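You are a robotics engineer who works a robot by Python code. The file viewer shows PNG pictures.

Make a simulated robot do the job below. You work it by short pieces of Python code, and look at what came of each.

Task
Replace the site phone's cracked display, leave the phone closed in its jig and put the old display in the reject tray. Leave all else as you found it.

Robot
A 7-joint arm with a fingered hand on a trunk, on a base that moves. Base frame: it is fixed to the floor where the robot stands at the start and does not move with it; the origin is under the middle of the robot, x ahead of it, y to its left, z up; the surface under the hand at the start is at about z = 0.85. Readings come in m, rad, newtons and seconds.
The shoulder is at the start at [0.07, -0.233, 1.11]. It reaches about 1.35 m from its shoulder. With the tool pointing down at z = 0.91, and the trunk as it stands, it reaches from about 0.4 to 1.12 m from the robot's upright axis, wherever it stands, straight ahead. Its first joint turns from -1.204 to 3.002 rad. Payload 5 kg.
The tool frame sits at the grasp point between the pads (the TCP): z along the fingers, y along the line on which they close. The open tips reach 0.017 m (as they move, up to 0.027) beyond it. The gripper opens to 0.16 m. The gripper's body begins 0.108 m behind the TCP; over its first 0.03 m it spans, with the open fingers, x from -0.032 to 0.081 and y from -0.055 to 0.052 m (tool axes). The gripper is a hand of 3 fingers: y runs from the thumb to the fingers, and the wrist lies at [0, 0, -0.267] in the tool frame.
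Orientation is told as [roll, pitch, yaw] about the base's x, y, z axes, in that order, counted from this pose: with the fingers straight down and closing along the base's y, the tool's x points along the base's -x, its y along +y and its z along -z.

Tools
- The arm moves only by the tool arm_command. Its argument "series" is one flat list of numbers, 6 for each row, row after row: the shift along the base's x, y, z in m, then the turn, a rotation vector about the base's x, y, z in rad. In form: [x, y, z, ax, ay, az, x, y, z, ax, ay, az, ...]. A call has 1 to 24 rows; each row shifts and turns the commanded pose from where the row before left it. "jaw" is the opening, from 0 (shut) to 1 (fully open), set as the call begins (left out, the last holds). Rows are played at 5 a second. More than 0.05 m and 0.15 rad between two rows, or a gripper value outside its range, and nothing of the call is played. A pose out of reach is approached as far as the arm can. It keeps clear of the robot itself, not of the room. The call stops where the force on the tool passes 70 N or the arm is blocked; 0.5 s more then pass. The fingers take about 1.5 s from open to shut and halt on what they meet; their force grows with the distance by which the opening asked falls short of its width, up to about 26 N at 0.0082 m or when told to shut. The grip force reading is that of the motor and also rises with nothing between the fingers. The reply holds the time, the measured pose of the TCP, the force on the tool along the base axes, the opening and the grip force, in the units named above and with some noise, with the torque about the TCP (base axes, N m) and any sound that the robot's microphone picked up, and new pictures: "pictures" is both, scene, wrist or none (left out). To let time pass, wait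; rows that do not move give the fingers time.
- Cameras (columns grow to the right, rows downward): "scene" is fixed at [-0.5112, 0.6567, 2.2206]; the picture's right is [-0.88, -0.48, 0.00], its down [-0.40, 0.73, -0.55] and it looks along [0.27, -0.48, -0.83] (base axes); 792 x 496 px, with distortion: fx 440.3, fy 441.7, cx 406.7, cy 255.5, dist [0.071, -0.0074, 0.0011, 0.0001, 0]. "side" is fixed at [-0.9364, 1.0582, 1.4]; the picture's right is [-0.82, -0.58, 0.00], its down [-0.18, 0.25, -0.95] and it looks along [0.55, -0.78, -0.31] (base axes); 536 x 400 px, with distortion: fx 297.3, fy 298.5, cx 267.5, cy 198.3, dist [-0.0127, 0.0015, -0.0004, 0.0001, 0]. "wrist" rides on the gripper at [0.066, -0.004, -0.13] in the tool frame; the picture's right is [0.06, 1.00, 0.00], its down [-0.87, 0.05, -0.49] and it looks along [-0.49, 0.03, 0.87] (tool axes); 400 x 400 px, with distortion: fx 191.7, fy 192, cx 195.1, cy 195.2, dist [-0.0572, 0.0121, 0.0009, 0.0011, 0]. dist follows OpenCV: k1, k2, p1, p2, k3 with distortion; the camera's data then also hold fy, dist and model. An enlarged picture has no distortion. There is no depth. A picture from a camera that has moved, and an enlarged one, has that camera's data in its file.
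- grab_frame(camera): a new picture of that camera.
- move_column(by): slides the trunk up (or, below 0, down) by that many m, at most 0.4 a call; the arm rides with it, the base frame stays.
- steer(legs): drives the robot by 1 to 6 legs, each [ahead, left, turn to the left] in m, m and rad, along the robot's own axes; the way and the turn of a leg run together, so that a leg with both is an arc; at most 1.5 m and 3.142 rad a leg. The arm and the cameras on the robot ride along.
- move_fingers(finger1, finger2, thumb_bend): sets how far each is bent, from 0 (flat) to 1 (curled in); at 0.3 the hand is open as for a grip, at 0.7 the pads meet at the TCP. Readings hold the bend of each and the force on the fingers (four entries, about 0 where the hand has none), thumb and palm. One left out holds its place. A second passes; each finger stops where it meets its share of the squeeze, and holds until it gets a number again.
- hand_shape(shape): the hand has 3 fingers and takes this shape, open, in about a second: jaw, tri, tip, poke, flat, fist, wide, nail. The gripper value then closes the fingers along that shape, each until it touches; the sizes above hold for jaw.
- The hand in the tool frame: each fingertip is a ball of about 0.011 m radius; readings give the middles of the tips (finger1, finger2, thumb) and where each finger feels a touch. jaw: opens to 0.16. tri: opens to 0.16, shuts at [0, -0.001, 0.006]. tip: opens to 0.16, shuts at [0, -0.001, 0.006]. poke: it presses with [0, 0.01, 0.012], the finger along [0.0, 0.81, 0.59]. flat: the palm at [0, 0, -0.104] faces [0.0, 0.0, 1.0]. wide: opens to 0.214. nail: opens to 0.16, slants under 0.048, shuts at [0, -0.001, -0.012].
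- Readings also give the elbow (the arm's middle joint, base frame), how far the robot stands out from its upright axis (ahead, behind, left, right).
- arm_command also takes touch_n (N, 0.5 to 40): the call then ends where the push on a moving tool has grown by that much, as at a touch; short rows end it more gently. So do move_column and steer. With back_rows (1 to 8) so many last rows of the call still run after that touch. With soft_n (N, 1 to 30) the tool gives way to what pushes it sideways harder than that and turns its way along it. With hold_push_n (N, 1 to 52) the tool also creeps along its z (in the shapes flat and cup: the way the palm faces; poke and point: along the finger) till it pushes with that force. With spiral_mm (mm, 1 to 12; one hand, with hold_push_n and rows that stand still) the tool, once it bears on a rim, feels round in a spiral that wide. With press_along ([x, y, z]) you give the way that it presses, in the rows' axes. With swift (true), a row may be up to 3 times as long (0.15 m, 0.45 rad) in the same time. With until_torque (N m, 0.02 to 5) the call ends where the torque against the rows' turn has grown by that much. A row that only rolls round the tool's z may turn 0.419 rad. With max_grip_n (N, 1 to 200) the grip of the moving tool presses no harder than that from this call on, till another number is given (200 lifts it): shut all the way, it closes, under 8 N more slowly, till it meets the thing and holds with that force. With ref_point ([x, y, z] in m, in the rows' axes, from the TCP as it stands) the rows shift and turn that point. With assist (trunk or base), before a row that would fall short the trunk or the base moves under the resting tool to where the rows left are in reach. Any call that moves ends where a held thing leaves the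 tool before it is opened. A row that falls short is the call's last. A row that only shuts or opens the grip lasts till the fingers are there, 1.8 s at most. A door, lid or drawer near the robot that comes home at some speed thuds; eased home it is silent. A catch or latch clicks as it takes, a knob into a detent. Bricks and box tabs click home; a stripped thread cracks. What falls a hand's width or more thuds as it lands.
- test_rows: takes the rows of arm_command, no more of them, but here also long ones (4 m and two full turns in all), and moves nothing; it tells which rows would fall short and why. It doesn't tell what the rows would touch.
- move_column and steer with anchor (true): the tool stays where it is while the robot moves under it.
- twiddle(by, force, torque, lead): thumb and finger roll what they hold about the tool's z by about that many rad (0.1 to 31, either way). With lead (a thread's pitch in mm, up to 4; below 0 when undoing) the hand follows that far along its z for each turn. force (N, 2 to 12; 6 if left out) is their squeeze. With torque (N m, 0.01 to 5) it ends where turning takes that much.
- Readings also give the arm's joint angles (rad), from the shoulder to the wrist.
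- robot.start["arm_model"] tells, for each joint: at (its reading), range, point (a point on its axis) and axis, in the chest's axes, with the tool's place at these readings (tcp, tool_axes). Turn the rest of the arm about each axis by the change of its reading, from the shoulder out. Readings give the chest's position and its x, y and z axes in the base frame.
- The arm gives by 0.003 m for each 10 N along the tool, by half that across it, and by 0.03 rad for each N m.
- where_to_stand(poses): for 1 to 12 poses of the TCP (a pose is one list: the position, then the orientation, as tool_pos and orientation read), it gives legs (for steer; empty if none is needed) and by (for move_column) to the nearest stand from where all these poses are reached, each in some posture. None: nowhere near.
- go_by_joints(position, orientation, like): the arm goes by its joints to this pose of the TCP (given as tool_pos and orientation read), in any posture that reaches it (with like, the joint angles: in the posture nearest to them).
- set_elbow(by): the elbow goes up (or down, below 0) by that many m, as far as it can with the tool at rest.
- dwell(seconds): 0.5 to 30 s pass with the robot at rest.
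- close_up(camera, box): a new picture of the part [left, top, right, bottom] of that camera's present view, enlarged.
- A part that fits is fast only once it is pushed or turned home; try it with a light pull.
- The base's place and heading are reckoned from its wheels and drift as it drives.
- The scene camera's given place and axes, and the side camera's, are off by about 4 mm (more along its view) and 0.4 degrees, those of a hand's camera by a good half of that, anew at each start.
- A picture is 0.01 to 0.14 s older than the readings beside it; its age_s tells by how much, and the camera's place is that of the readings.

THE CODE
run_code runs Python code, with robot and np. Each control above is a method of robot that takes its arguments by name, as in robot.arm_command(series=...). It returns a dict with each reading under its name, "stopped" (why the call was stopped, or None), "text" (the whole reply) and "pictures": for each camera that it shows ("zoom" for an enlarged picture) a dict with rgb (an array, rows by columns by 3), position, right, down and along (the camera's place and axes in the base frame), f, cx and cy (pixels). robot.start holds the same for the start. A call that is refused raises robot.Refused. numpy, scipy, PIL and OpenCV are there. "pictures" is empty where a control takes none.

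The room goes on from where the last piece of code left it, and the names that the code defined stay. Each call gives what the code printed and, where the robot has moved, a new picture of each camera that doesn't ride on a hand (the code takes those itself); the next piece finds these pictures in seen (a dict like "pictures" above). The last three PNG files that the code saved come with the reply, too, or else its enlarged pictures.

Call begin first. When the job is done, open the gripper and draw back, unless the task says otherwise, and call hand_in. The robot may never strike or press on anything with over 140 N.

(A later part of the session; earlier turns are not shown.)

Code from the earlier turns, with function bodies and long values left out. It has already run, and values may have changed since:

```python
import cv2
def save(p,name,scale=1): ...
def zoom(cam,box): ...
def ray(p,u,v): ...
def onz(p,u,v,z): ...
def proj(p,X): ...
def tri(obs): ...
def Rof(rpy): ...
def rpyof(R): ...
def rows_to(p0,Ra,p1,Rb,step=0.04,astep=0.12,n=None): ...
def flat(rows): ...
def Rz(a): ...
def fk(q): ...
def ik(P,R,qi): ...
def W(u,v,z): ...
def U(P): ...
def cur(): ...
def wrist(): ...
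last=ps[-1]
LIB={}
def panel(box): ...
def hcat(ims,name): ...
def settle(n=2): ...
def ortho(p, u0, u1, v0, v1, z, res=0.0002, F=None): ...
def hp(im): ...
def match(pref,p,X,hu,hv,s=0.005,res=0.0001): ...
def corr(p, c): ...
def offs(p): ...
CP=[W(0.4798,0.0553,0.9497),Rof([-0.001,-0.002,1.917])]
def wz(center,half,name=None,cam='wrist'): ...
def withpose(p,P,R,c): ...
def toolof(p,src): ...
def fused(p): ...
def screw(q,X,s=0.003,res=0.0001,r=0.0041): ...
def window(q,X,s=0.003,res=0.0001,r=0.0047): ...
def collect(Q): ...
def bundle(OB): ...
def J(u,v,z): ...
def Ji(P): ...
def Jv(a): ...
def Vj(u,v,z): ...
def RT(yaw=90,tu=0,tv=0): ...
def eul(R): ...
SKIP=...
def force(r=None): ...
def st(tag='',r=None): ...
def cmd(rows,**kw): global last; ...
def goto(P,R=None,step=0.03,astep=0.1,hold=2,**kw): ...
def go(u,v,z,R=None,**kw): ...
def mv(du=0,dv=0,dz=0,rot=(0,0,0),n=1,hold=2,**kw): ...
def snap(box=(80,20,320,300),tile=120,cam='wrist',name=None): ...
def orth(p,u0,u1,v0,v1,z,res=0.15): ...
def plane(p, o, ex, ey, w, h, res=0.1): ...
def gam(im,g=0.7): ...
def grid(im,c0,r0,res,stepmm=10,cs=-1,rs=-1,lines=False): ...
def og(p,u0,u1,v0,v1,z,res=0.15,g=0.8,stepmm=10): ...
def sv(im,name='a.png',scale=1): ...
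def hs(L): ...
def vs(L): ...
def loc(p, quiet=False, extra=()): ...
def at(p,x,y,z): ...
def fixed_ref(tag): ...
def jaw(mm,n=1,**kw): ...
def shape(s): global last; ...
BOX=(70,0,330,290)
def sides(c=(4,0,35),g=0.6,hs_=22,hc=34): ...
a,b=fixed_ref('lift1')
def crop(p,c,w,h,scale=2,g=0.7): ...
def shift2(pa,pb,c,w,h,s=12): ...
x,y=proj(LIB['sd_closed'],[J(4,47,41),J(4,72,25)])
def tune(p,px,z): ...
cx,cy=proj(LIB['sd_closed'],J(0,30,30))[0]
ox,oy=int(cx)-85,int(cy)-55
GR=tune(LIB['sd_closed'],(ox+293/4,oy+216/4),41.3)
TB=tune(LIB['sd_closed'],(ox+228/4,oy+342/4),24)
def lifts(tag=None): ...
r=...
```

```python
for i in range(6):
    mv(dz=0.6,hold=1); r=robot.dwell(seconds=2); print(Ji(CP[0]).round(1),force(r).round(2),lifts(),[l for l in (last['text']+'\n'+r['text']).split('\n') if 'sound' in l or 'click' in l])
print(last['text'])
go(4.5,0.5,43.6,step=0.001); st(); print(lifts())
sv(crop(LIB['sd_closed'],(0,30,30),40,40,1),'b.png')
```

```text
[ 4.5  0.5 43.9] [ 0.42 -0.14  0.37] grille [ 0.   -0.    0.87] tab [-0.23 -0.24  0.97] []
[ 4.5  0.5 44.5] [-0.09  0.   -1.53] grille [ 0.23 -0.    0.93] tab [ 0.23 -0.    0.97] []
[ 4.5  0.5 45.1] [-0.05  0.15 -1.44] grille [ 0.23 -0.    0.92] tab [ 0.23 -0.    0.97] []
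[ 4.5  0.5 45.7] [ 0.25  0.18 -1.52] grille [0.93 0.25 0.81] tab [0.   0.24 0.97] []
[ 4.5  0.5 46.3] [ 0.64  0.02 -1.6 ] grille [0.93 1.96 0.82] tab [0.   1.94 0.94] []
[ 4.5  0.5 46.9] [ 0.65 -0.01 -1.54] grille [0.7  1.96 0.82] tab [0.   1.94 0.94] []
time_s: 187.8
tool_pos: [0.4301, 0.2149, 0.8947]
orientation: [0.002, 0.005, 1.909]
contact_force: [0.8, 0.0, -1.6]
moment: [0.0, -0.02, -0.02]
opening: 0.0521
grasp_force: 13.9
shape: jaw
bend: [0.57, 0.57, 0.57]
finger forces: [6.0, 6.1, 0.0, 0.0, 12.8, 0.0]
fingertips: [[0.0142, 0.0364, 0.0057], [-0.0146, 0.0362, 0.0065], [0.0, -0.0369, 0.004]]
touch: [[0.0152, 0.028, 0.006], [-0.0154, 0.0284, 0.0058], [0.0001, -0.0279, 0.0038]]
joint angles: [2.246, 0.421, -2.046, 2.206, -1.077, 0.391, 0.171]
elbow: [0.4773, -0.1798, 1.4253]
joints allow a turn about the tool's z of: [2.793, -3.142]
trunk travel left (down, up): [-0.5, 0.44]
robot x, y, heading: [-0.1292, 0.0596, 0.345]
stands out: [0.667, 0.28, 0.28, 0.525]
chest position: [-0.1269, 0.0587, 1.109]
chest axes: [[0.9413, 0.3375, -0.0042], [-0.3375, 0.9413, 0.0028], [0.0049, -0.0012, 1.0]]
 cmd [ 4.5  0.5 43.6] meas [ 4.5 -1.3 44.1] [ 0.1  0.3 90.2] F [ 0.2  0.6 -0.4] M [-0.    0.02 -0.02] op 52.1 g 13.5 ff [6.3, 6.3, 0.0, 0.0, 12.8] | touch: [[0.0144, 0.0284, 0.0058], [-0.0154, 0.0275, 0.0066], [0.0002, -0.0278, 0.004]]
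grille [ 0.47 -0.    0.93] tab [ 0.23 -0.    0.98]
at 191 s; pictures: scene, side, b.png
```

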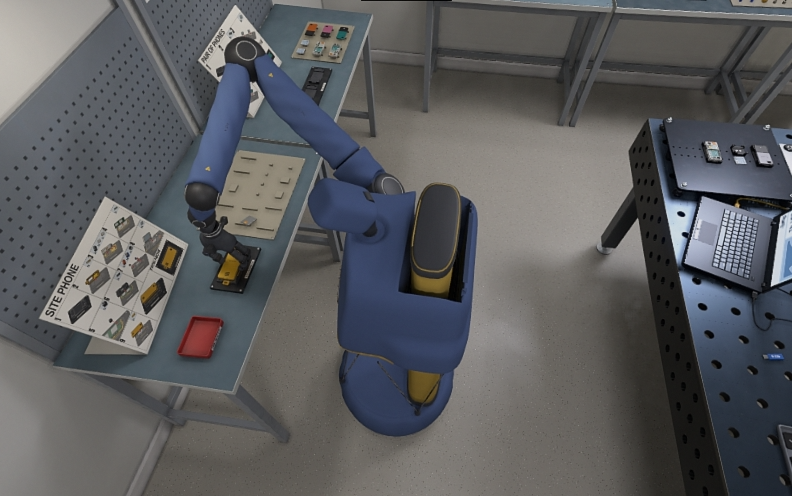

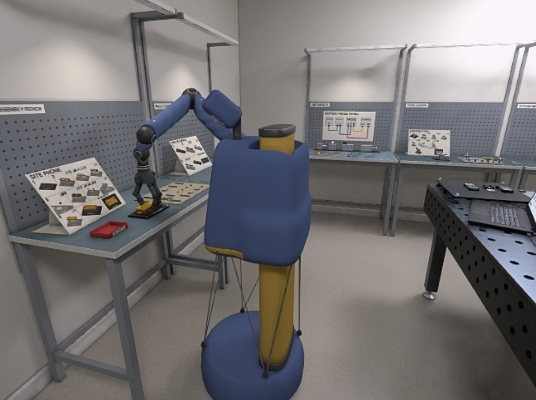

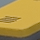

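```python
SKIP.append('touch')
jaw(66,n=3); mv(dz=8); go(4.3,0.5,45.6,step=0.004,hold=3)
p=loc(snap(BOX,130)); 
jaw(60); jaw(0,n=12,max_grip_n=4); settle(3); st('grip'); print(last['touch'])
mv(dz=3.5,n=3,hold=1); r=robot.dwell(seconds=2); print(force(r).round(2),lifts('t2')); st()
sv(hs([crop(LIB['sd_closed'],(0,30,30),170,110,4),crop(LIB['sd_t2'],(0,30,30),170,110,4)]),'b.png')
```

```text
loc [5, 6, 7, 8] rms mm 0.03 tool [ 3.56 -0.23 45.06] [ 0.06  0.16 90.14] cmd [ 4.3  0.5 45.6] [ 0.  0. 90.]
grip cmd [ 4.3  0.5 45.6] meas [ 3.7  1.  45.2] [ 0.1  0.3 90.2] F [ 0.4 -0.2  0.3] M [ 0.01  0.04 -0.02] op 53.2 g 4.3 ff [1.2, 1.6, 0.0, 0.1, 3.2] | 
[[0.0148, 0.0274, 0.0061], [-0.0143, 0.0277, 0.0064], [0.0001, -0.0285, 0.0051]]
[ 0.38  0.18 -1.57] grille [0.93 2.21 0.8 ] tab [0.23 1.7  0.94]
 cmd [ 4.3  0.5 49.1] meas [ 3.8 -0.8 47.1] [ 0.1  0.3 90.2] F [ 0.3 -0.1 -1.5] M [-0.   -0.04 -0.02] op 53.0 g 4.0 ff [1.1, 1.5, 0.0, 0.0, 3.2] |
at 202 s; pictures: scene, side, b.png
```

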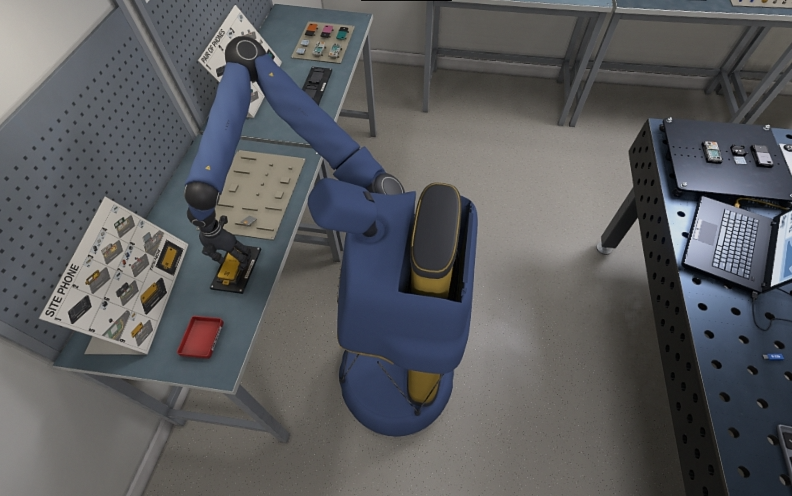

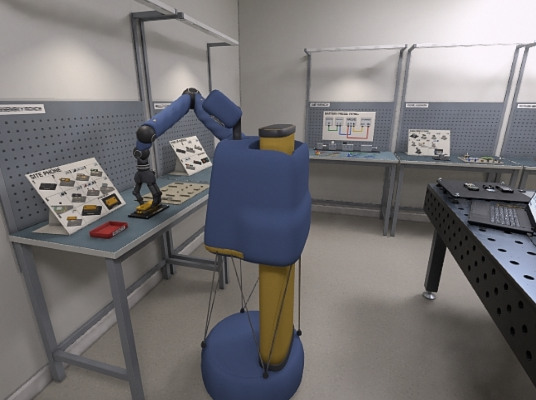

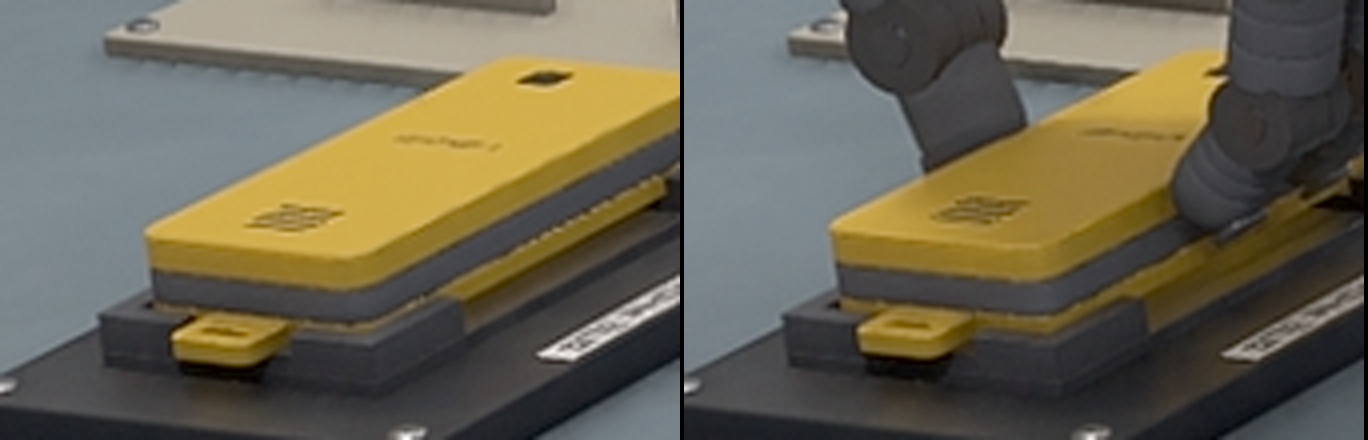

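```python
go(4.3,0.5,45.0,step=0.002); st('down'); jaw(66,n=3); mv(dz=8); go(4.6,0.5,43.8,RT(90,0,1.4),step=0.004,hold=3)
p=loc(snap(BOX,130)); print(lifts())
jaw(60); jaw(0,n=8,max_grip_n=200); settle(3); st('grip'); print(last['touch'],last['fingertips'])
for i in range(5):
    mv(du=-1.0,hold=3); st(i)
    if force()[0]>8: break
print(lifts())
sv(crop(LIB['sd_closed'],(0,30,30),40,40,1),'b.png')
```

```text
down cmd [ 4.3  0.5 45. ] meas [ 4.4 -0.  45.8] [ 0.1  0.3 90.2] F [ 0.5 -0.2  1.3] M [ 0.01 -0.01 -0.03] op 52.6 g 4.0 ff [1.3, 1.8, 0.0, 0.0, 3.7] | 
loc [5, 6, 7, 8] rms mm 0.05 tool [ 4.12 -0.59 43.32] [ 1.45  0.21 90.15] cmd [ 4.6  0.5 43.8] [ 1.4 -0.  90. ]
grille [ 0.47 -0.    0.91] tab [ 0.   -0.    0.96]
grip cmd [ 4.6  0.5 43.8] meas [ 3.7 -0.  43.8] [ 1.5  0.2 90.2] F [-0.2  0.   0.3] M [0.   0.04 0.01] op 50.0 g 26.2 ff [12.2, 12.7, 0.0, 0.1, 24.8] | 
[[0.0152, 0.0285, 0.006], [-0.015, 0.0278, 0.006], [0.0004, -0.0274, 0.005]] [[0.0148, 0.0361, 0.0054], [-0.0153, 0.0362, 0.006], [-0.001, -0.0362, 0.005]]
0 cmd [ 3.6  0.5 43.8] meas [ 3.2 -0.1 44.1] [ 1.4  0.2 90.2] F [2.  1.  0.4] M [ 0.02 -0.06  0.02] op 50.2 g 25.9 ff [11.9, 12.1, 0.0, 0.0, 26.6] | 
1 cmd [ 2.6  0.5 43.8] meas [ 2.8 -0.5 42.7] [ 1.3  0.2 90.2] F [ 4.6 -1.4  0.3] M [-0.01 -0.09  0.01] op 50.1 g 26.0 ff [11.8, 12.1, 0.0, 0.0, 28.0] | 
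2 cmd [ 1.6  0.5 43.8] meas [ 2.5 -0.6 42.7] [ 1.3  0.2 90.2] F [ 6.3  0.4 -0. ] M [ 0.01 -0.09  0.02] op 49.4 g 25.2 ff [11.4, 11.6, 0.1, 0.1, 29.2] | 
3 cmd [ 0.6  0.5 43.8] meas [ 1.9 -0.4 43.6] [ 1.3  0.2 90.2] F [ 7.3 -0.3  0.2] M [-0.01 -0.13  0.05] op 49.6 g 26.8 ff [11.2, 11.4, 0.0, 0.1, 29.8] | 
4 cmd [-0.4  0.5 43.8] meas [ 2.4  0.3 43.6] [ 1.1  0.2 90.2] F [ 9.  -1.1  0. ] M [-0.04 -0.14  0.01] op 49.6 g 26.1 ff [10.5, 10.8, 0.1, 0.0, 30.2] | 
grille [1.4  0.25 0.88] tab [0.46 0.24 0.97]
at 215 s; pictures: scene, side, b.png
```

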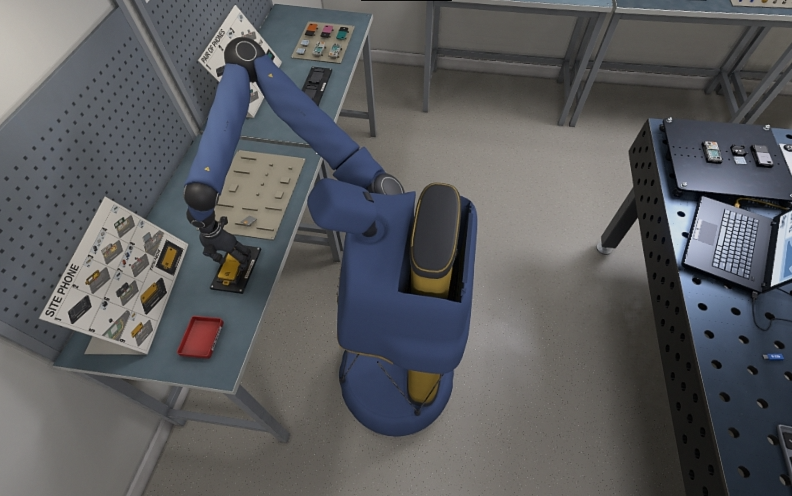

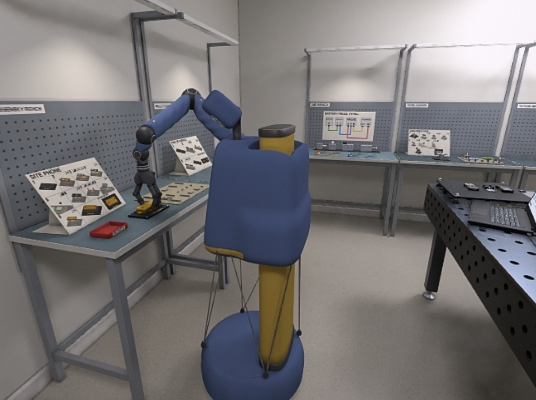

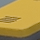

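```python
for i in range(6):
    mv(dz=0.8,hold=4); st(i); L=lifts('t3'); print(L)
    if shift2(LIB['sd_closed'],LIB['sd_t3'],TB,22,10)[1]>1.4: break
sv(hs([crop(LIB['sd_closed'],(0,30,30),170,110,4),crop(LIB['sd_t3'],(0,30,30),170,110,4)]),'b.png')
```

```text
0 cmd [-0.4  0.5 44.6] meas [ 2.3  0.1 43.9] [ 1.1  0.2 90.2] F [7.3 0.6 0.1] M [-0.04 -0.17  0.05] op 49.6 g 25.7 ff [10.9, 11.1, 0.1, 0.0, 29.3] | 
grille [1.16 0.49 0.83] tab [0.46 0.48 0.97]
1 cmd [-0.4  0.5 45.4] meas [ 2.   0.  45.4] [ 1.   0.1 90.2] F [ 7.3 -0.7 -0.7] M [ 0.01 -0.19  0.01] op 49.6 g 25.8 ff [10.9, 10.9, 0.0, 0.1, 29.4] | 
grille [1.16 1.72 0.86] tab [0.23 1.45 0.95]
at 217 s; pictures: scene, side, b.png
```

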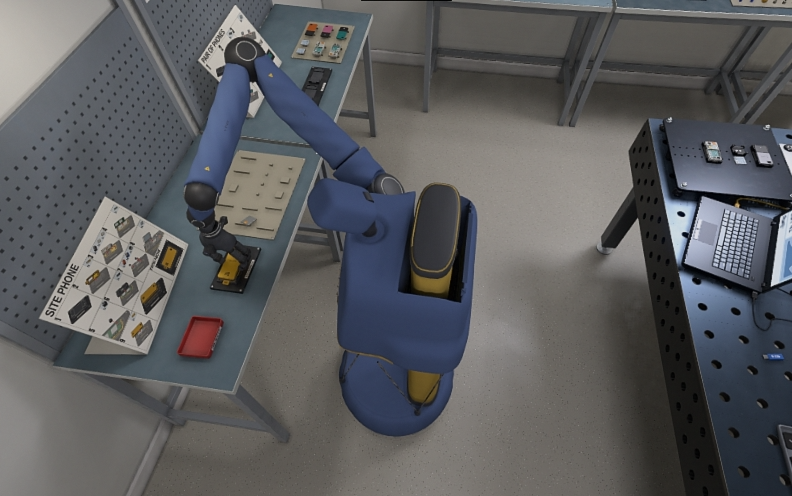

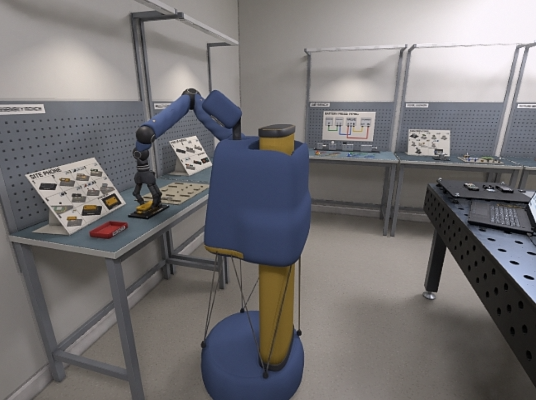

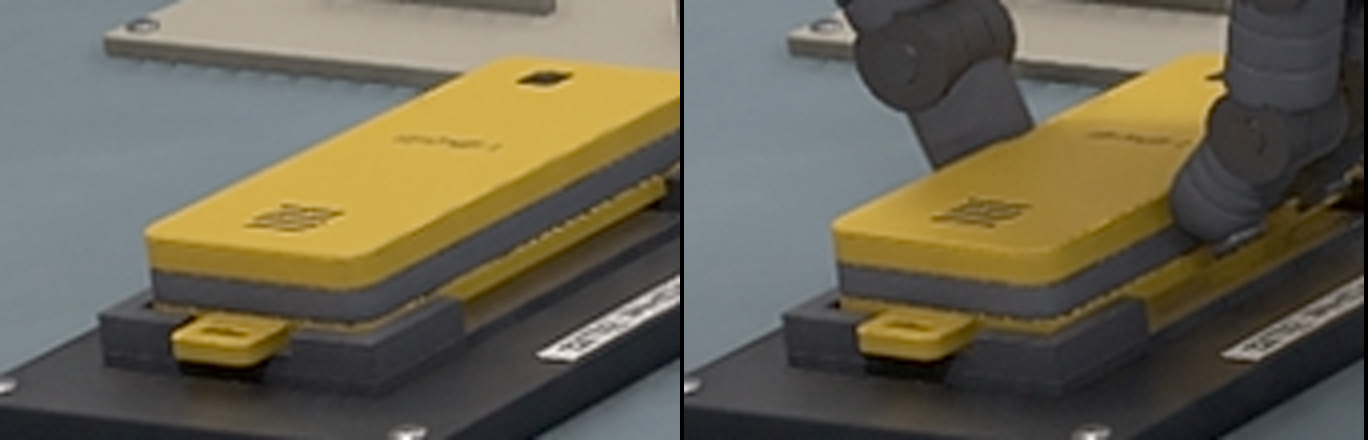

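```python
CL=tune(LIB['sd_closed'],(ox+152/4,oy+255/4),36); CN=tune(LIB['sd_closed'],(ox+352/4,oy+283/4),34)
def lifts(tag=None):
    b=zoom('side',[105,175,195,242]); a=LIB['sd_closed']; LIB['sd_now']=b
    if tag: LIB['sd_'+tag]=b
    return 'grille %s tab %s far %s near %s'%(shift2(a,b,GR,28,10),shift2(a,b,TB,22,10),shift2(a,b,CL,14,16),shift2(a,b,CN,24,12))
def cmp_side(name='b.png'): sv(hs([crop(LIB['sd_closed'],(0,30,30),170,110,4),crop(LIB['sd_now'],(0,30,30),170,110,4)]),name)
print(lifts())
for i in range(3):
    mv(dz=0.8,hold=0); print('  inst',Jv(last['contact_force']).round(1)); settle(4); st(i); print(lifts(),last['touch'])
    if shift2(LIB['sd_closed'],LIB['sd_now'],CN,24,12)[1]>2: break
cmp_side()
```

```text
grille [1.16 1.72 0.86] tab [0.23 1.45 0.95] far [0.47 1.72 0.99] near [0.   0.97 0.99]
  inst [ 6.8  1.1 -2.4]
0 cmd [-0.4  0.5 46.2] meas [ 1.1 -0.8 44. ] [ 1.   0.1 90.2] F [ 7.2  0.3 -1.3] M [ 0.02 -0.22  0.  ] op 49.4 g 25.7 ff [10.9, 11.0, 0.0, 0.0, 29.2] | 
grille [1.4  2.45 0.85] tab [0.23 2.42 0.89] far [0.47 2.7  0.99] near [0.23 1.69 0.99] [[0.0151, 0.0262, 0.0066], [-0.0154, 0.0263, 0.0063], [0.0003, -0.0298, 0.0056]]
  inst [ 8.3 -2.1 -2. ]
1 cmd [-0.4  0.5 47. ] meas [ 1.1 -0.6 44.5] [ 1.   0.1 90.2] F [ 7.8 -1.  -1.9] M [-0.02 -0.21  0.02] op 49.4 g 25.9 ff [10.8, 10.8, 0.0, 0.0, 29.4] | 
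grille [1.16 2.45 0.85] tab [0.   2.66 0.87] far [0.47 2.95 0.99] near [0.23 1.93 0.99] [[0.0146, 0.0263, 0.0066], [-0.0149, 0.0254, 0.0068], [0.0001, -0.03, 0.0051]]
  inst [ 7.1  0.6 -4.7]
2 cmd [-0.4  0.5 47.8] meas [ 1.1  0.  45.5] [ 1.   0.1 90.2] F [ 8.  -0.5 -4.5] M [ 0.01 -0.28  0.05] op 49.4 g 26.1 ff [10.7, 10.8, 0.1, 0.0, 29.6] | 
grille [0.93 3.19 0.86] tab [-0.23  3.63  0.86] far [0.23 3.69 0.99] near [0.23 2.9  0.99] [[0.0153, 0.026, 0.0065], [-0.015, 0.0265, 0.0062], [0.0005, -0.0303, 0.0051]]
at 221 s; pictures: scene, side, b.png
```

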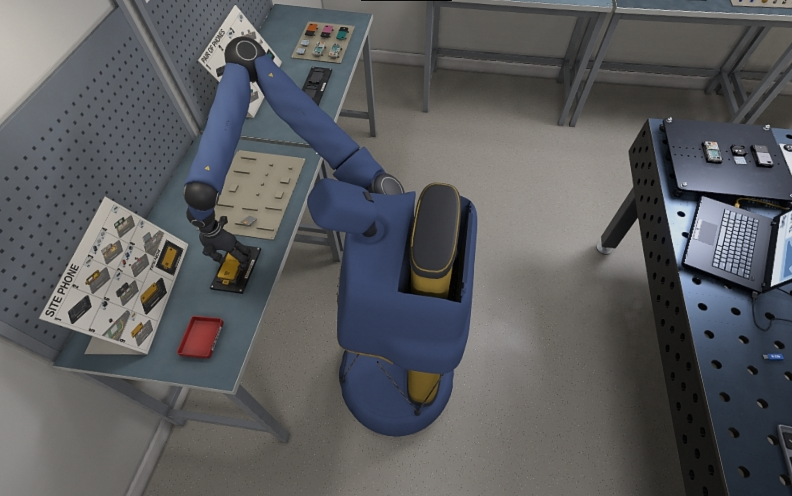

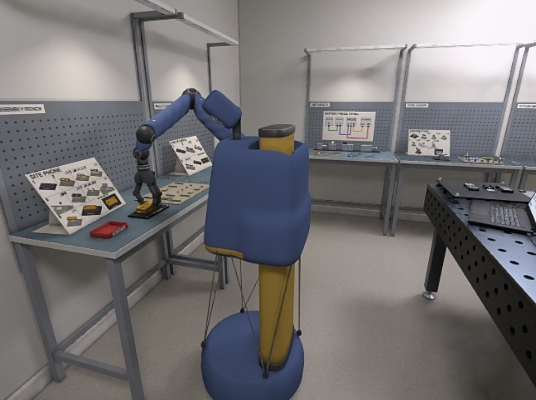

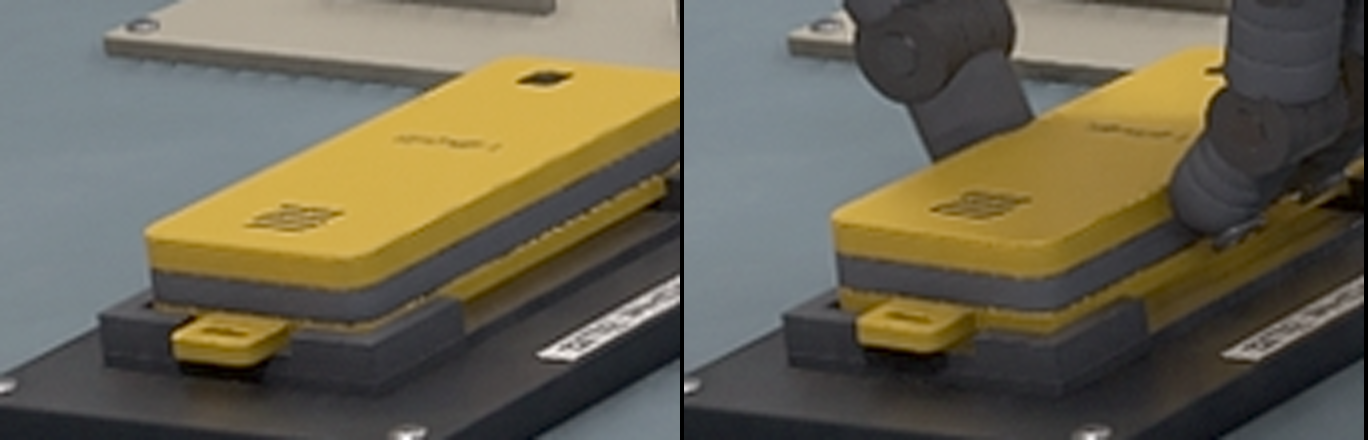

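```python
go(3.5,0.5,45.5,step=0.002); go(4.6,0.5,43.6,step=0.002); st('down'); jaw(70,n=3); go(4,0,90); print(lifts())
jaw(160)
go(4,-10,85,RT(90,35,0),hold=3); st(); pe1=loc(snap((100,0,300,220),80,name='end_m'))
go(4,0,110,RT(135)); go(4,0,110,RT(180)); go(20,0,95,RT(180,0,25),hold=3); st(); pe2=loc(snap((50,0,350,200),100,name='side_far'))
sv(gam(pe1['rgb'][::-1,::-1]),'a.png'); sv(gam(pe2['rgb'][::-1,::-1]),'b.png')
```

```text
down cmd [ 4.6  0.5 43.6] meas [ 3.6  0.6 43.3] [ 1.5  0.3 90.2] F [-0.2 -0.3 -0.8] M [0.02 0.03 0.02] op 49.5 g 26.3 ff [12.4, 12.8, 0.0, 0.0, 24.8] | 
grille [ 0.   -0.    0.92] tab [-0.23  0.24  0.96] far [-0.23 -0.    0.99] near [-0.92 -0.    0.99]
 cmd [  4. -10.  85.] meas [  4.8 -10.8  84.5] [  0.  -35.1  90.3] F [0.  0.5 0. ] M [-0.01  0.03  0.02] op 159.8 g 0.1 ff [0.1, 0.0, 0.1, 0.0, 0.0] | 
loc [3, 4] rms mm 0.06 tool [  4.07 -11.1   84.5 ] [  0.03 -35.06  90.14] cmd [  4. -10.  85.] [ -0. -35.  90.]
 cmd [20. -0. 95.] meas [20.4 -1.6 95.5] [  -0.5  -25.  -179.6] F [-0.1 -0.4  0.4] M [ 0.01  0.02 -0.01] op 159.8 g 0.1 ff [0.0, 0.0, 0.0, 0.1, 0.0] | 
loc [5, 6, 7] rms mm 0.11 tool [20.59 -0.54 94.65] [  -0.33  -25.09 -179.73] cmd [20. -0. 95.] [  0. -25. 180.]
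at 235 s; pictures: scene, side, a.png, b.png
```

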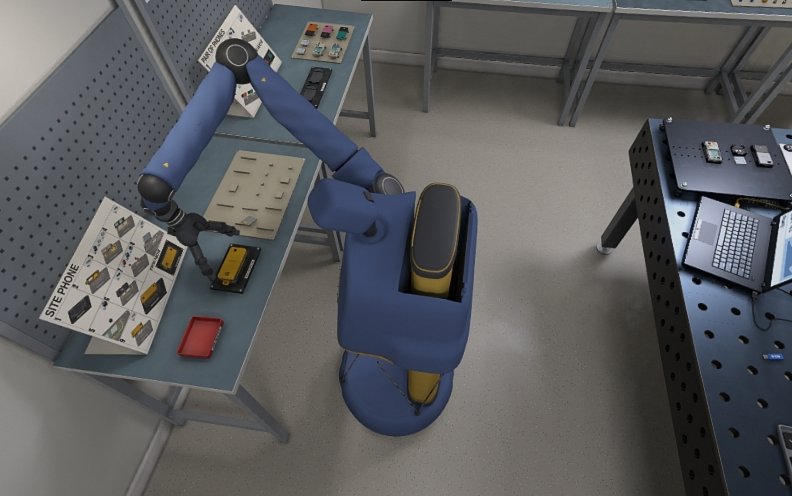

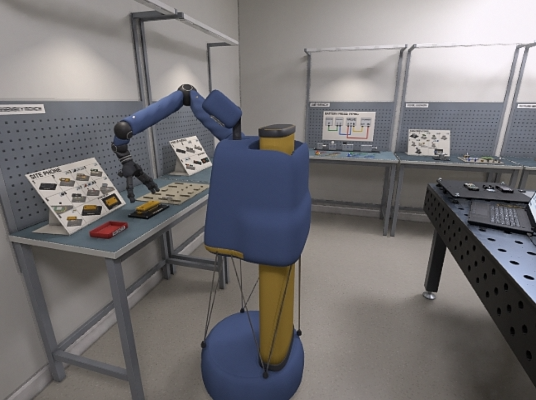

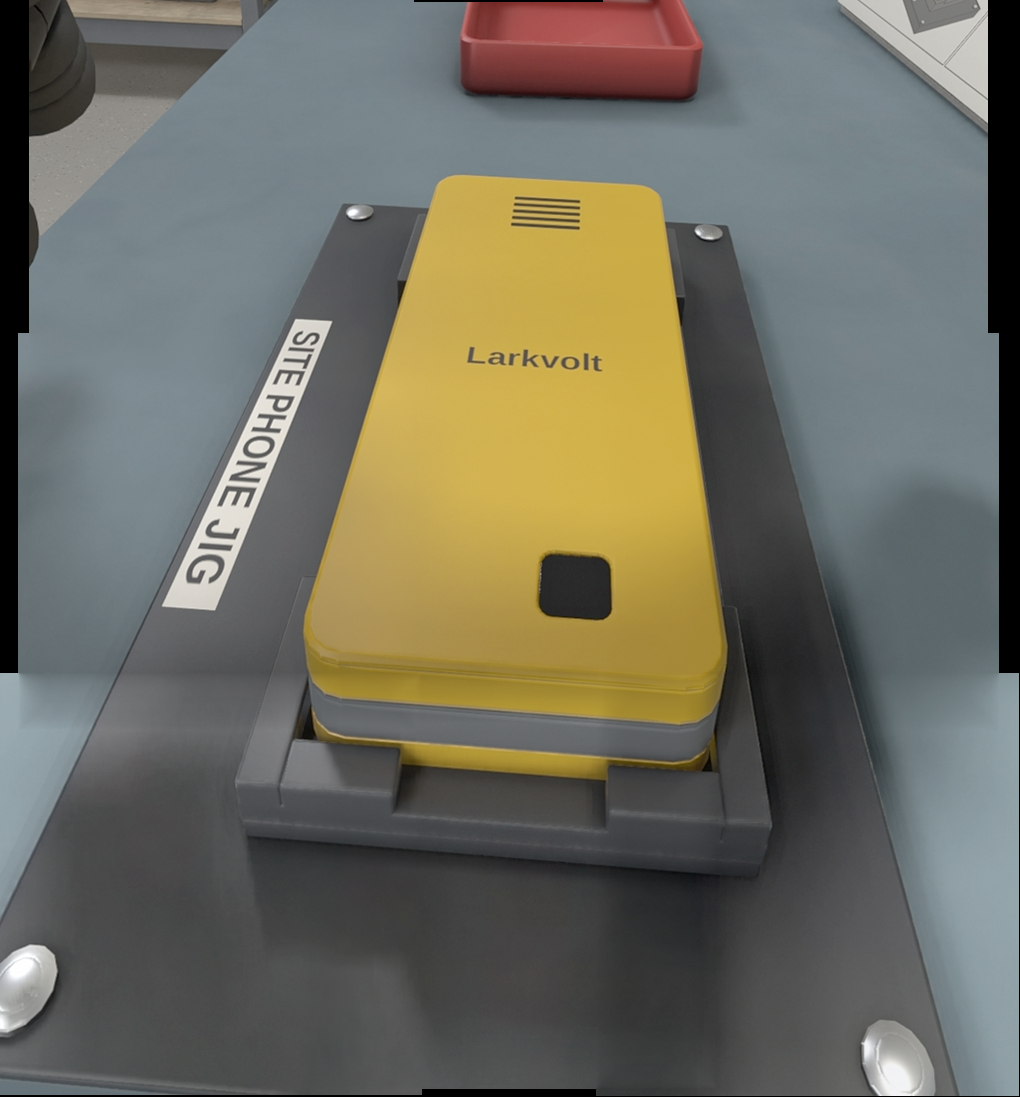

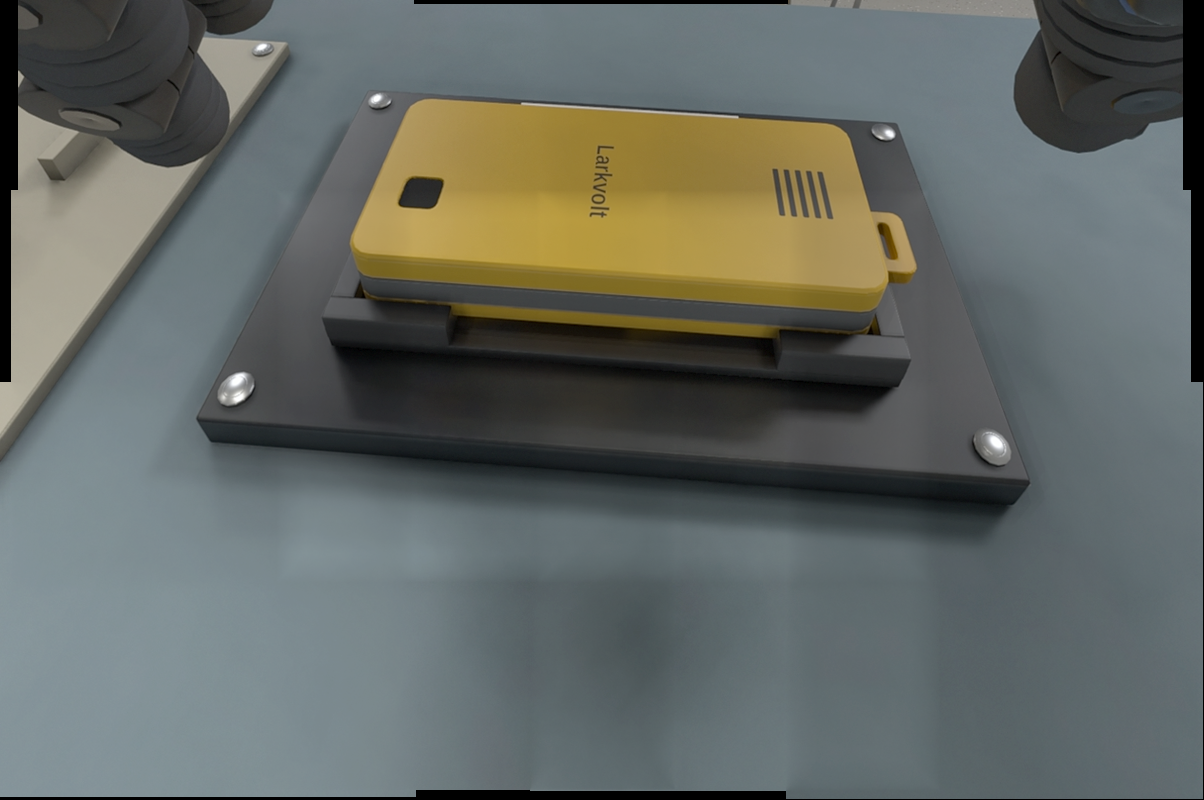

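```python
go(4,0,110,RT(135)); jaw(72); go(4.6,0.5,70,RT(90,0,1.4)); go(4.6,0.5,43.8,step=0.008,hold=3)
p=loc(snap(BOX,130)); 
jaw(60); jaw(0,n=8,max_grip_n=200); settle(3); st('grip')
for i in range(9):
    mv(du=-2.0,rot=(0,0.4,0),hold=3); st(i); print('   ',lifts())
    if force()[0]>18: break
print(last['touch'],last['fingertips'])
cmp_side()
```

```text
loc [5, 6, 7, 8] rms mm 0.04 tool [ 4.27 -0.07 43.36] [ 1.33 -0.21 90.53] cmd [ 4.6  0.5 43.8] [ 1.4  0.  90. ]
grip cmd [ 4.6  0.5 43.8] meas [ 6.1  0.1 42.7] [ 1.4 -0.3 90.6] F [-0.1  0.1  0.2] M [0.01 0.07 0.02] op 50.4 g 25.8 ff [12.7, 12.3, 0.1, 0.0, 25.1] | 
0 cmd [ 2.6  0.5 43.8] meas [ 5.7  0.  42.6] [ 1.8 -0.3 90.7] F [2.6 0.8 0. ] M [ 0.01 -0.11  0.01] op 50.4 g 25.9 ff [12.2, 12.2, 0.0, 0.0, 27.3] | 
    grille [ 0.93 -0.    0.95] tab [ 0.69 -0.    0.96] far [ 0.7 -0.   1. ] near [ 0.23 -0.    0.99]
1 cmd [ 0.6  0.5 43.8] meas [ 2.5 -0.2 43.2] [ 1.8  0.1 90.5] F [7.  0.9 0.3] M [ 0.05 -0.17  0.04] op 50.4 g 26.2 ff [10.8, 11.5, 0.1, 0.0, 29.6] | 
    grille [ 0.93 -0.    0.95] tab [ 0.69 -0.    0.96] far [ 0.7 -0.   1. ] near [ 0.23 -0.    0.99]
2 cmd [-1.4  0.5 43.8] meas [ 1.7 -0.7 43.7] [ 2.1 -0.1 90.5] F [10.5  1.5  0.1] M [ 0.03 -0.27 -0.01] op 49.5 g 26.0 ff [10.2, 10.1, 0.0, 0.0, 30.8] | 
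    grille [ 1.16 -0.    0.91] tab [ 0.69 -0.    0.96] far [ 0.7 -0.   1. ] near [0.23 0.24 0.99]
3 cmd [-3.4  0.5 43.8] meas [ 1.3  0.5 43.6] [ 2.3 -0.1 90.3] F [13.8 -0.1 -0. ] M [ 0.   -0.36  0.03] op 49.6 g 26.3 ff [9.2, 9.0, 0.0, 0.0, 32.4] | 
    grille [ 1.16 -0.    0.92] tab [ 0.69 -0.    0.96] far [ 0.7 -0.   1. ] near [0.   0.24 0.99]
4 cmd [-5.4  0.5 43.8] meas [ 0.8  1.2 42.9] [ 2.5 -0.1 90.3] F [17.1 -0.3 -0.1] M [ 0.01 -0.45  0.07] op 50.1 g 26.1 ff [8.2, 8.3, 0.0, 0.1, 33.9] | 
    grille [ 1.16 -0.    0.91] tab [0.92 0.24 0.96] far [ 0.7 -0.   1. ] near [0.   0.24 0.99]
5 cmd [-7.4  0.5 43.8] meas [-2.3 -0.1 43.6] [ 2.8  0.1 90.2] F [19.7  0.3 -0.1] M [ 0.02 -0.52  0.04] op 51.0 g 25.7 ff [7.9, 7.8, 0.1, 0.1, 35.3] | 
    grille [ 1.16 -0.    0.91] tab [0.92 0.24 0.96] far [ 0.7 -0.   1. ] near [-0.23 -0.    0.99]
[[0.0154, 0.0222, 0.0055], [-0.0147, 0.0222, 0.0053], [0.0006, -0.0337, 0.0052]] [[0.0153, 0.0309, 0.0059], [-0.0146, 0.0307, 0.0052], [-0.0003, -0.0422, 0.005]]
at 253 s; pictures: scene, side, b.png
```

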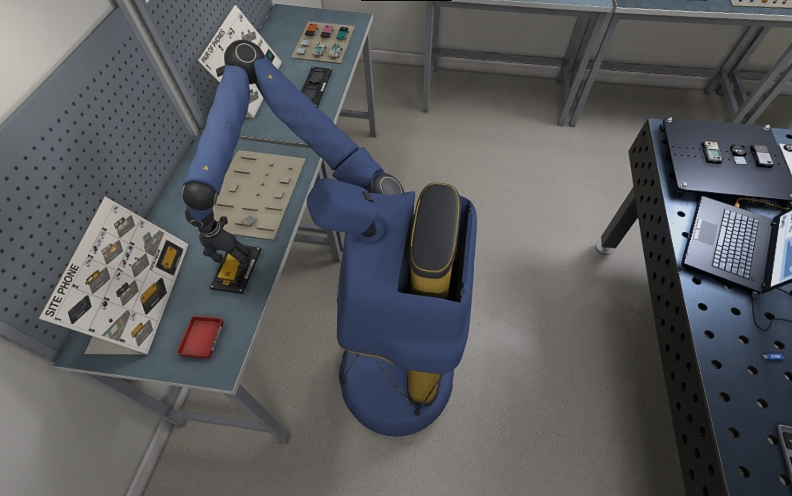

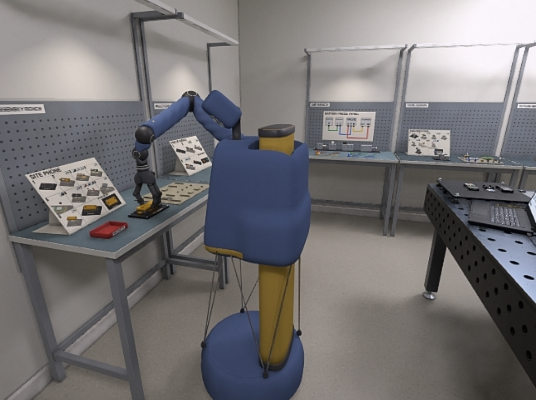

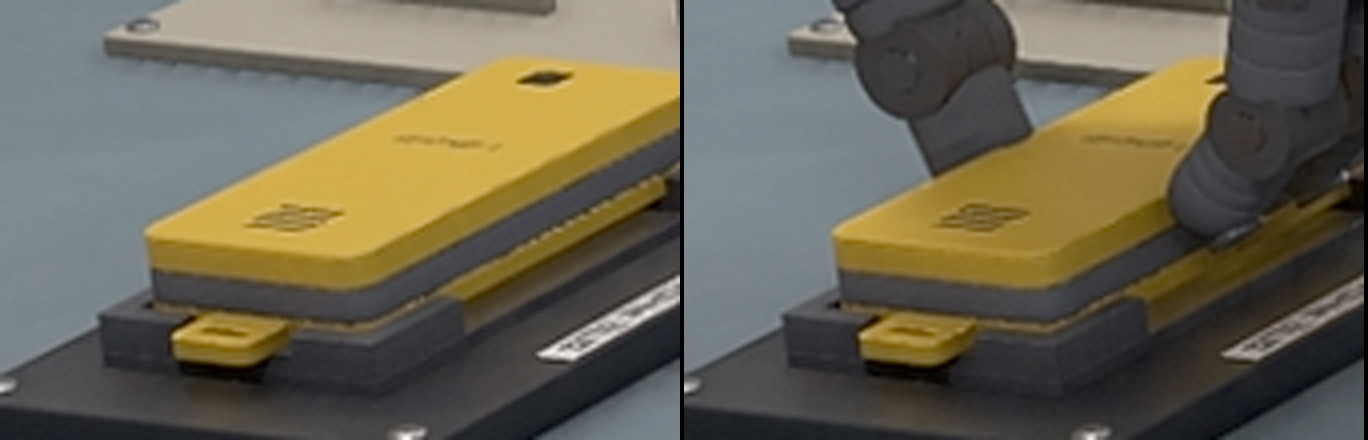

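```python
def lv():
    a=LIB['sd_closed'];b=LIB['sd_now']; return np.array([shift2(a,b,GR,28,10)[1],shift2(a,b,TB,22,10)[1],shift2(a,b,CL,14,16)[1],shift2(a,b,CN,24,12)[1]])
for i in range(9):
    mv(dz=0.7,rot=(0,0.35,0),hold=3); st(i); print('   ',lifts()); L=lv()
    if L.max()>2.2 or abs(L[0]-L[1])>0.9: break
print(last['touch'],last['fingertips'])
cmp_side()
```

```text
0 cmd [-7.4  0.5 44.5] meas [-2.3 -0.1 43.7] [ 2.8  0.1 90.2] F [19.9 -0.  -0. ] M [-0.01 -0.49  0.08] op 51.0 g 26.1 ff [7.9, 7.8, 0.1, 0.0, 35.1] | 
    grille [ 1.16 -0.    0.89] tab [0.92 0.24 0.96] far [ 0.7 -0.   1. ] near [0.   0.24 0.99]
1 cmd [-7.4  0.5 45.2] meas [-1.4 -0.6 45.2] [ 3.5 -0.3 90. ] F [18.7 -0.2 -0.2] M [ 0.03 -0.41  0.06] op 51.1 g 25.4 ff [7.2, 7.5, 0.0, 0.0, 34.5] | 
    grille [1.16 0.25 0.83] tab [0.46 0.24 0.96] far [0.7  0.25 0.99] near [0.46 0.24 0.99]
2 cmd [-7.4  0.5 45.9] meas [-3.1  0.7 51.1] [ 4.5 -0.2 90.1] F [17.4 -0.8  8.8] M [-0.07 -0.07 -0.01] op 48.5 g 26.4 ff [12.3, 10.3, 0.0, 0.0, 28.0] | 
    grille [2.79 2.94 0.76] tab [-0.92  3.63  0.61] far [1.17 5.9  0.98] near [ 2.98 -0.    0.98]
[[0.0128, 0.0226, 0.0141], [-0.0145, 0.0233, 0.0135], [0.0, -0.0334, 0.007]] [[0.0143, 0.0249, 0.0042], [-0.0152, 0.0243, 0.0038], [0.0004, -0.0416, 0.0054]]
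at 256 s; pictures: scene, side, b.png
```

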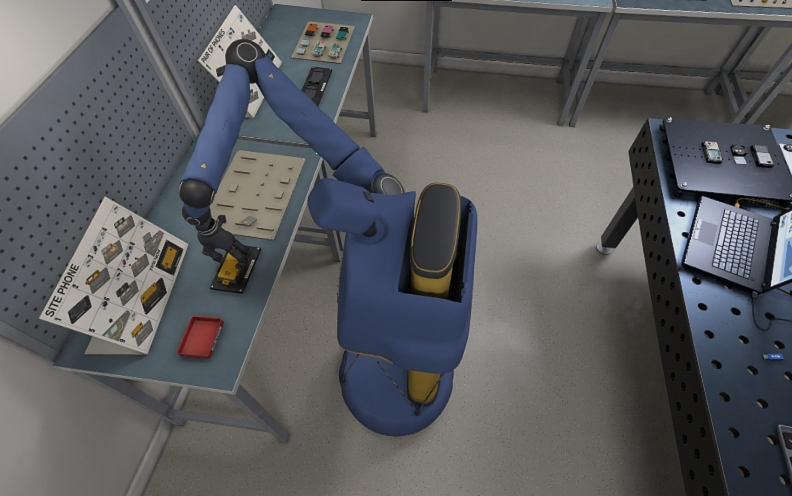

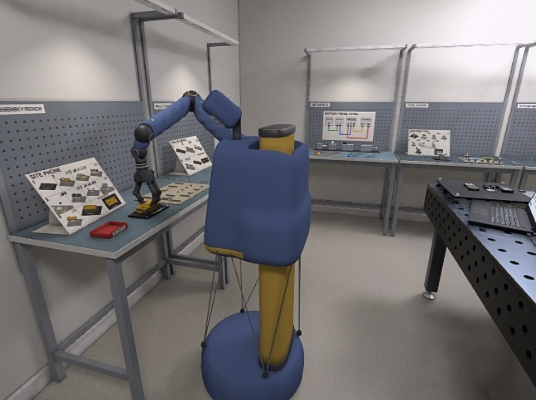

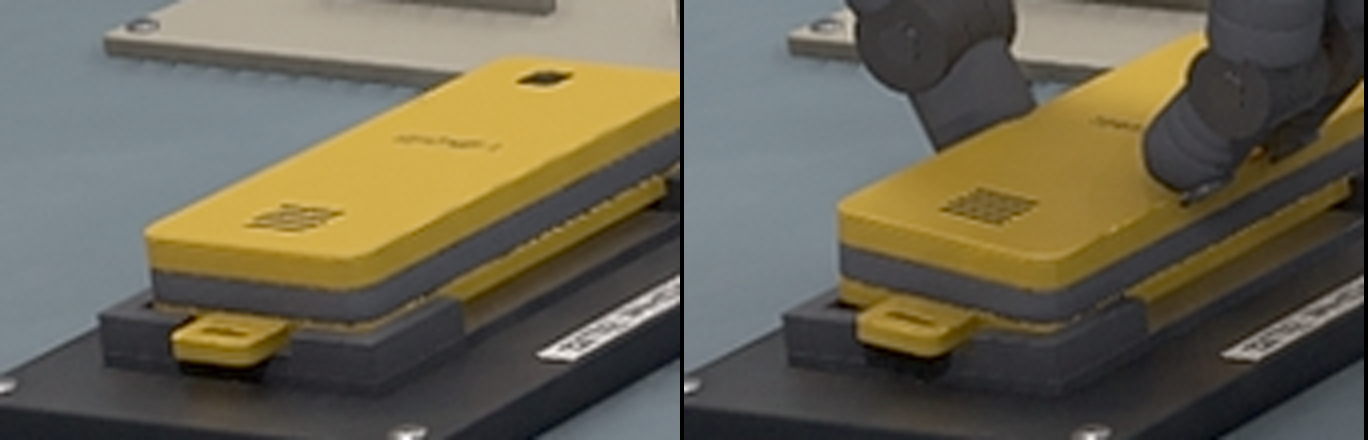

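```python
mv(du=4,dz=1.5,n=2,hold=2); st(0); print(lifts())
mv(du=4,dz=1.0,n=2,hold=2); st(1); print(lifts(),last['touch'])
jaw(0,n=4,max_grip_n=8); st(2); print(lifts(),last['touch'])
cmp_side()
```

```text
0 cmd [-3.4  0.5 47.4] meas [-0.4  0.8 52.4] [ 4.8 -0.2 90. ] F [11.2 -0.6 13.2] M [-0.02  0.05 -0.04] op 47.8 g 26.0 ff [11.1, 10.9, 0.0, 0.0, 26.8] | 
grille [3.49 3.68 0.69] tab [-1.61  4.6   0.6 ] far [1.17 7.62 0.97] near [ 3.67 -0.    0.98]
1 cmd [ 0.6  0.5 48.4] meas [ 1.1  0.7 52.3] [ 5.1 -0.2 90.2] F [ 5.8 -0.8 10.4] M [-0.02  0.19 -0.03] op 47.3 g 25.9 ff [13.5, 13.3, 0.0, 0.0, 24.2] | 
grille [3.26 3.68 0.68] tab [-1.61  4.84  0.58] far [1.17 7.62 0.97] near [ 3.67 -0.    0.98] [[0.013, 0.0267, 0.0142], [-0.0148, 0.0272, 0.0146], [-0.0004, -0.0278, 0.007]]
2 cmd [ 0.6  0.5 48.4] meas [ 1.4  0.8 52.2] [ 5.1 -0.2 90.2] F [ 5.7 -1.  10.2] M [-0.05  0.14 -0.05] op 46.8 g 8.8 ff [6.9, 6.9, 0.0, 0.0, 8.5] | 
grille [3.03 3.19 0.73] tab [-1.61  3.88  0.59] far [0.93 6.63 0.96] near [ 3.21 -0.    0.98] [[0.0137, 0.0272, 0.0146], [-0.015, 0.0272, 0.0148], [-0.0002, -0.0276, 0.0073]]
at 259 s; pictures: scene, side, b.png
```

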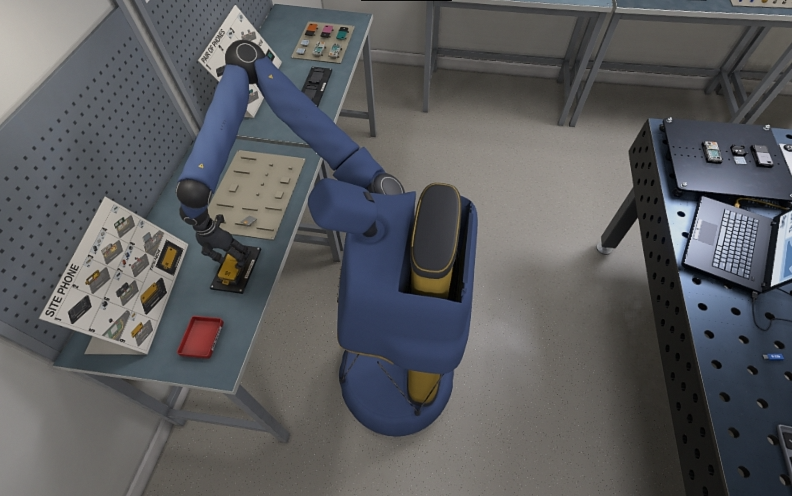

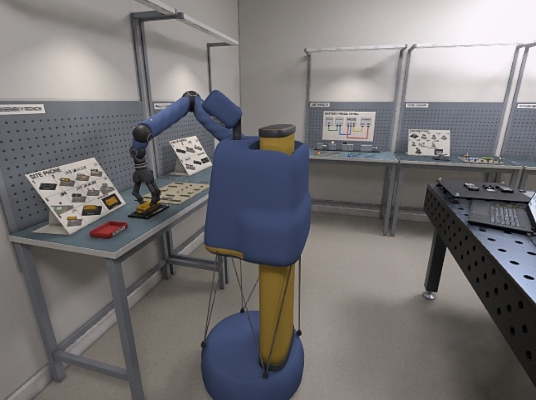

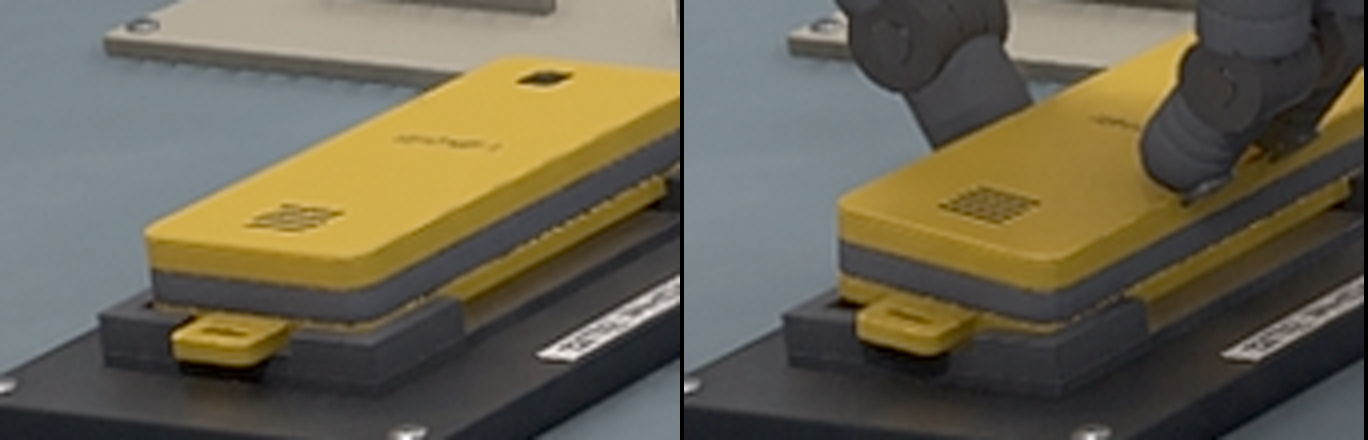

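```python
mv(du=2.5,dz=2,n=2,hold=2); st(0); print(lifts(),last['bend'])
b=last['bend']; last=robot.move_fingers(thumb_bend=b[2]-0.03); st(1); print(lifts(),last['bend'])
last=robot.move_fingers(thumb_bend=b[2]-0.07); st(2); print(lifts(),last['bend'])
mv(dz=10,n=3); st(3); print(lifts())
jaw(80); go(4,0,80,RT(90)); print(lifts())
cmp_side()
```

```text
0 cmd [ 3.1  0.5 50.4] meas [ 4.7  0.8 52.2] [ 5.3 -0.2 90.2] F [0.2 1.4 8.7] M [-0.03  0.23 -0.05] op 45.4 g 8.5 ff [7.5, 5.6, 0.0, 0.0, 6.7] | 
grille [2.1  3.68 0.71] tab [2.53 3.15 0.58] far [0.93 7.13 0.96] near [ 3.21 -0.    0.98] [0.6, 0.6, 0.58]
1 cmd [ 3.1  0.5 50.4] meas [ 4.7  0.7 51.8] [ 5.3 -0.2 90.3] F [0.8 1.5 8.3] M [ 0.01  0.27 -0.03] op 56.4 g 3.6 ff [4.2, 3.9, 0.1, 0.0, 0.0] | 
grille [1.16 1.72 0.84] tab [-0.23  1.7   0.75] far [0.47 2.95 0.98] near [ 1.38 -0.    0.99] [0.61, 0.61, 0.56]
2 cmd [ 3.1  0.5 50.4] meas [ 4.7  0.6 51.8] [ 5.3 -0.2 90.3] F [0.9 0.8 8.3] M [ 0.02  0.21 -0.03] op 65.8 g 3.9 ff [4.2, 3.9, 0.0, 0.1, 0.1] | 
grille [1.16 1.47 0.85] tab [-0.23  1.7   0.75] far [0.7  2.95 0.98] near [ 1.38 -0.    0.99] [0.61, 0.61, 0.52]
3 cmd [ 2.3 -0.2 55.3] meas [ 2.3 -0.2 55.3] [ 5.  -0.1 90.3] F [-0.1 -0.2 -0.1] M [-0.01  0.01  0.02] op 67.3 g 0.1 ff [0.0, 0.0, 0.1, 0.0, 0.0] | stopped in row 4: the held thing left the tool; the commanded pose is now the measured one
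grille [ 0.7  -0.    0.93] tab [ 0.23 -0.    0.91] far [0.23 0.25 0.99] near [0.23 0.24 0.99]
grille [0.93 0.25 0.9 ] tab [0.46 0.24 0.97] far [0.23 0.25 0.99] near [0.   0.24 0.99]
at 265 s; pictures: scene, side, b.png
```

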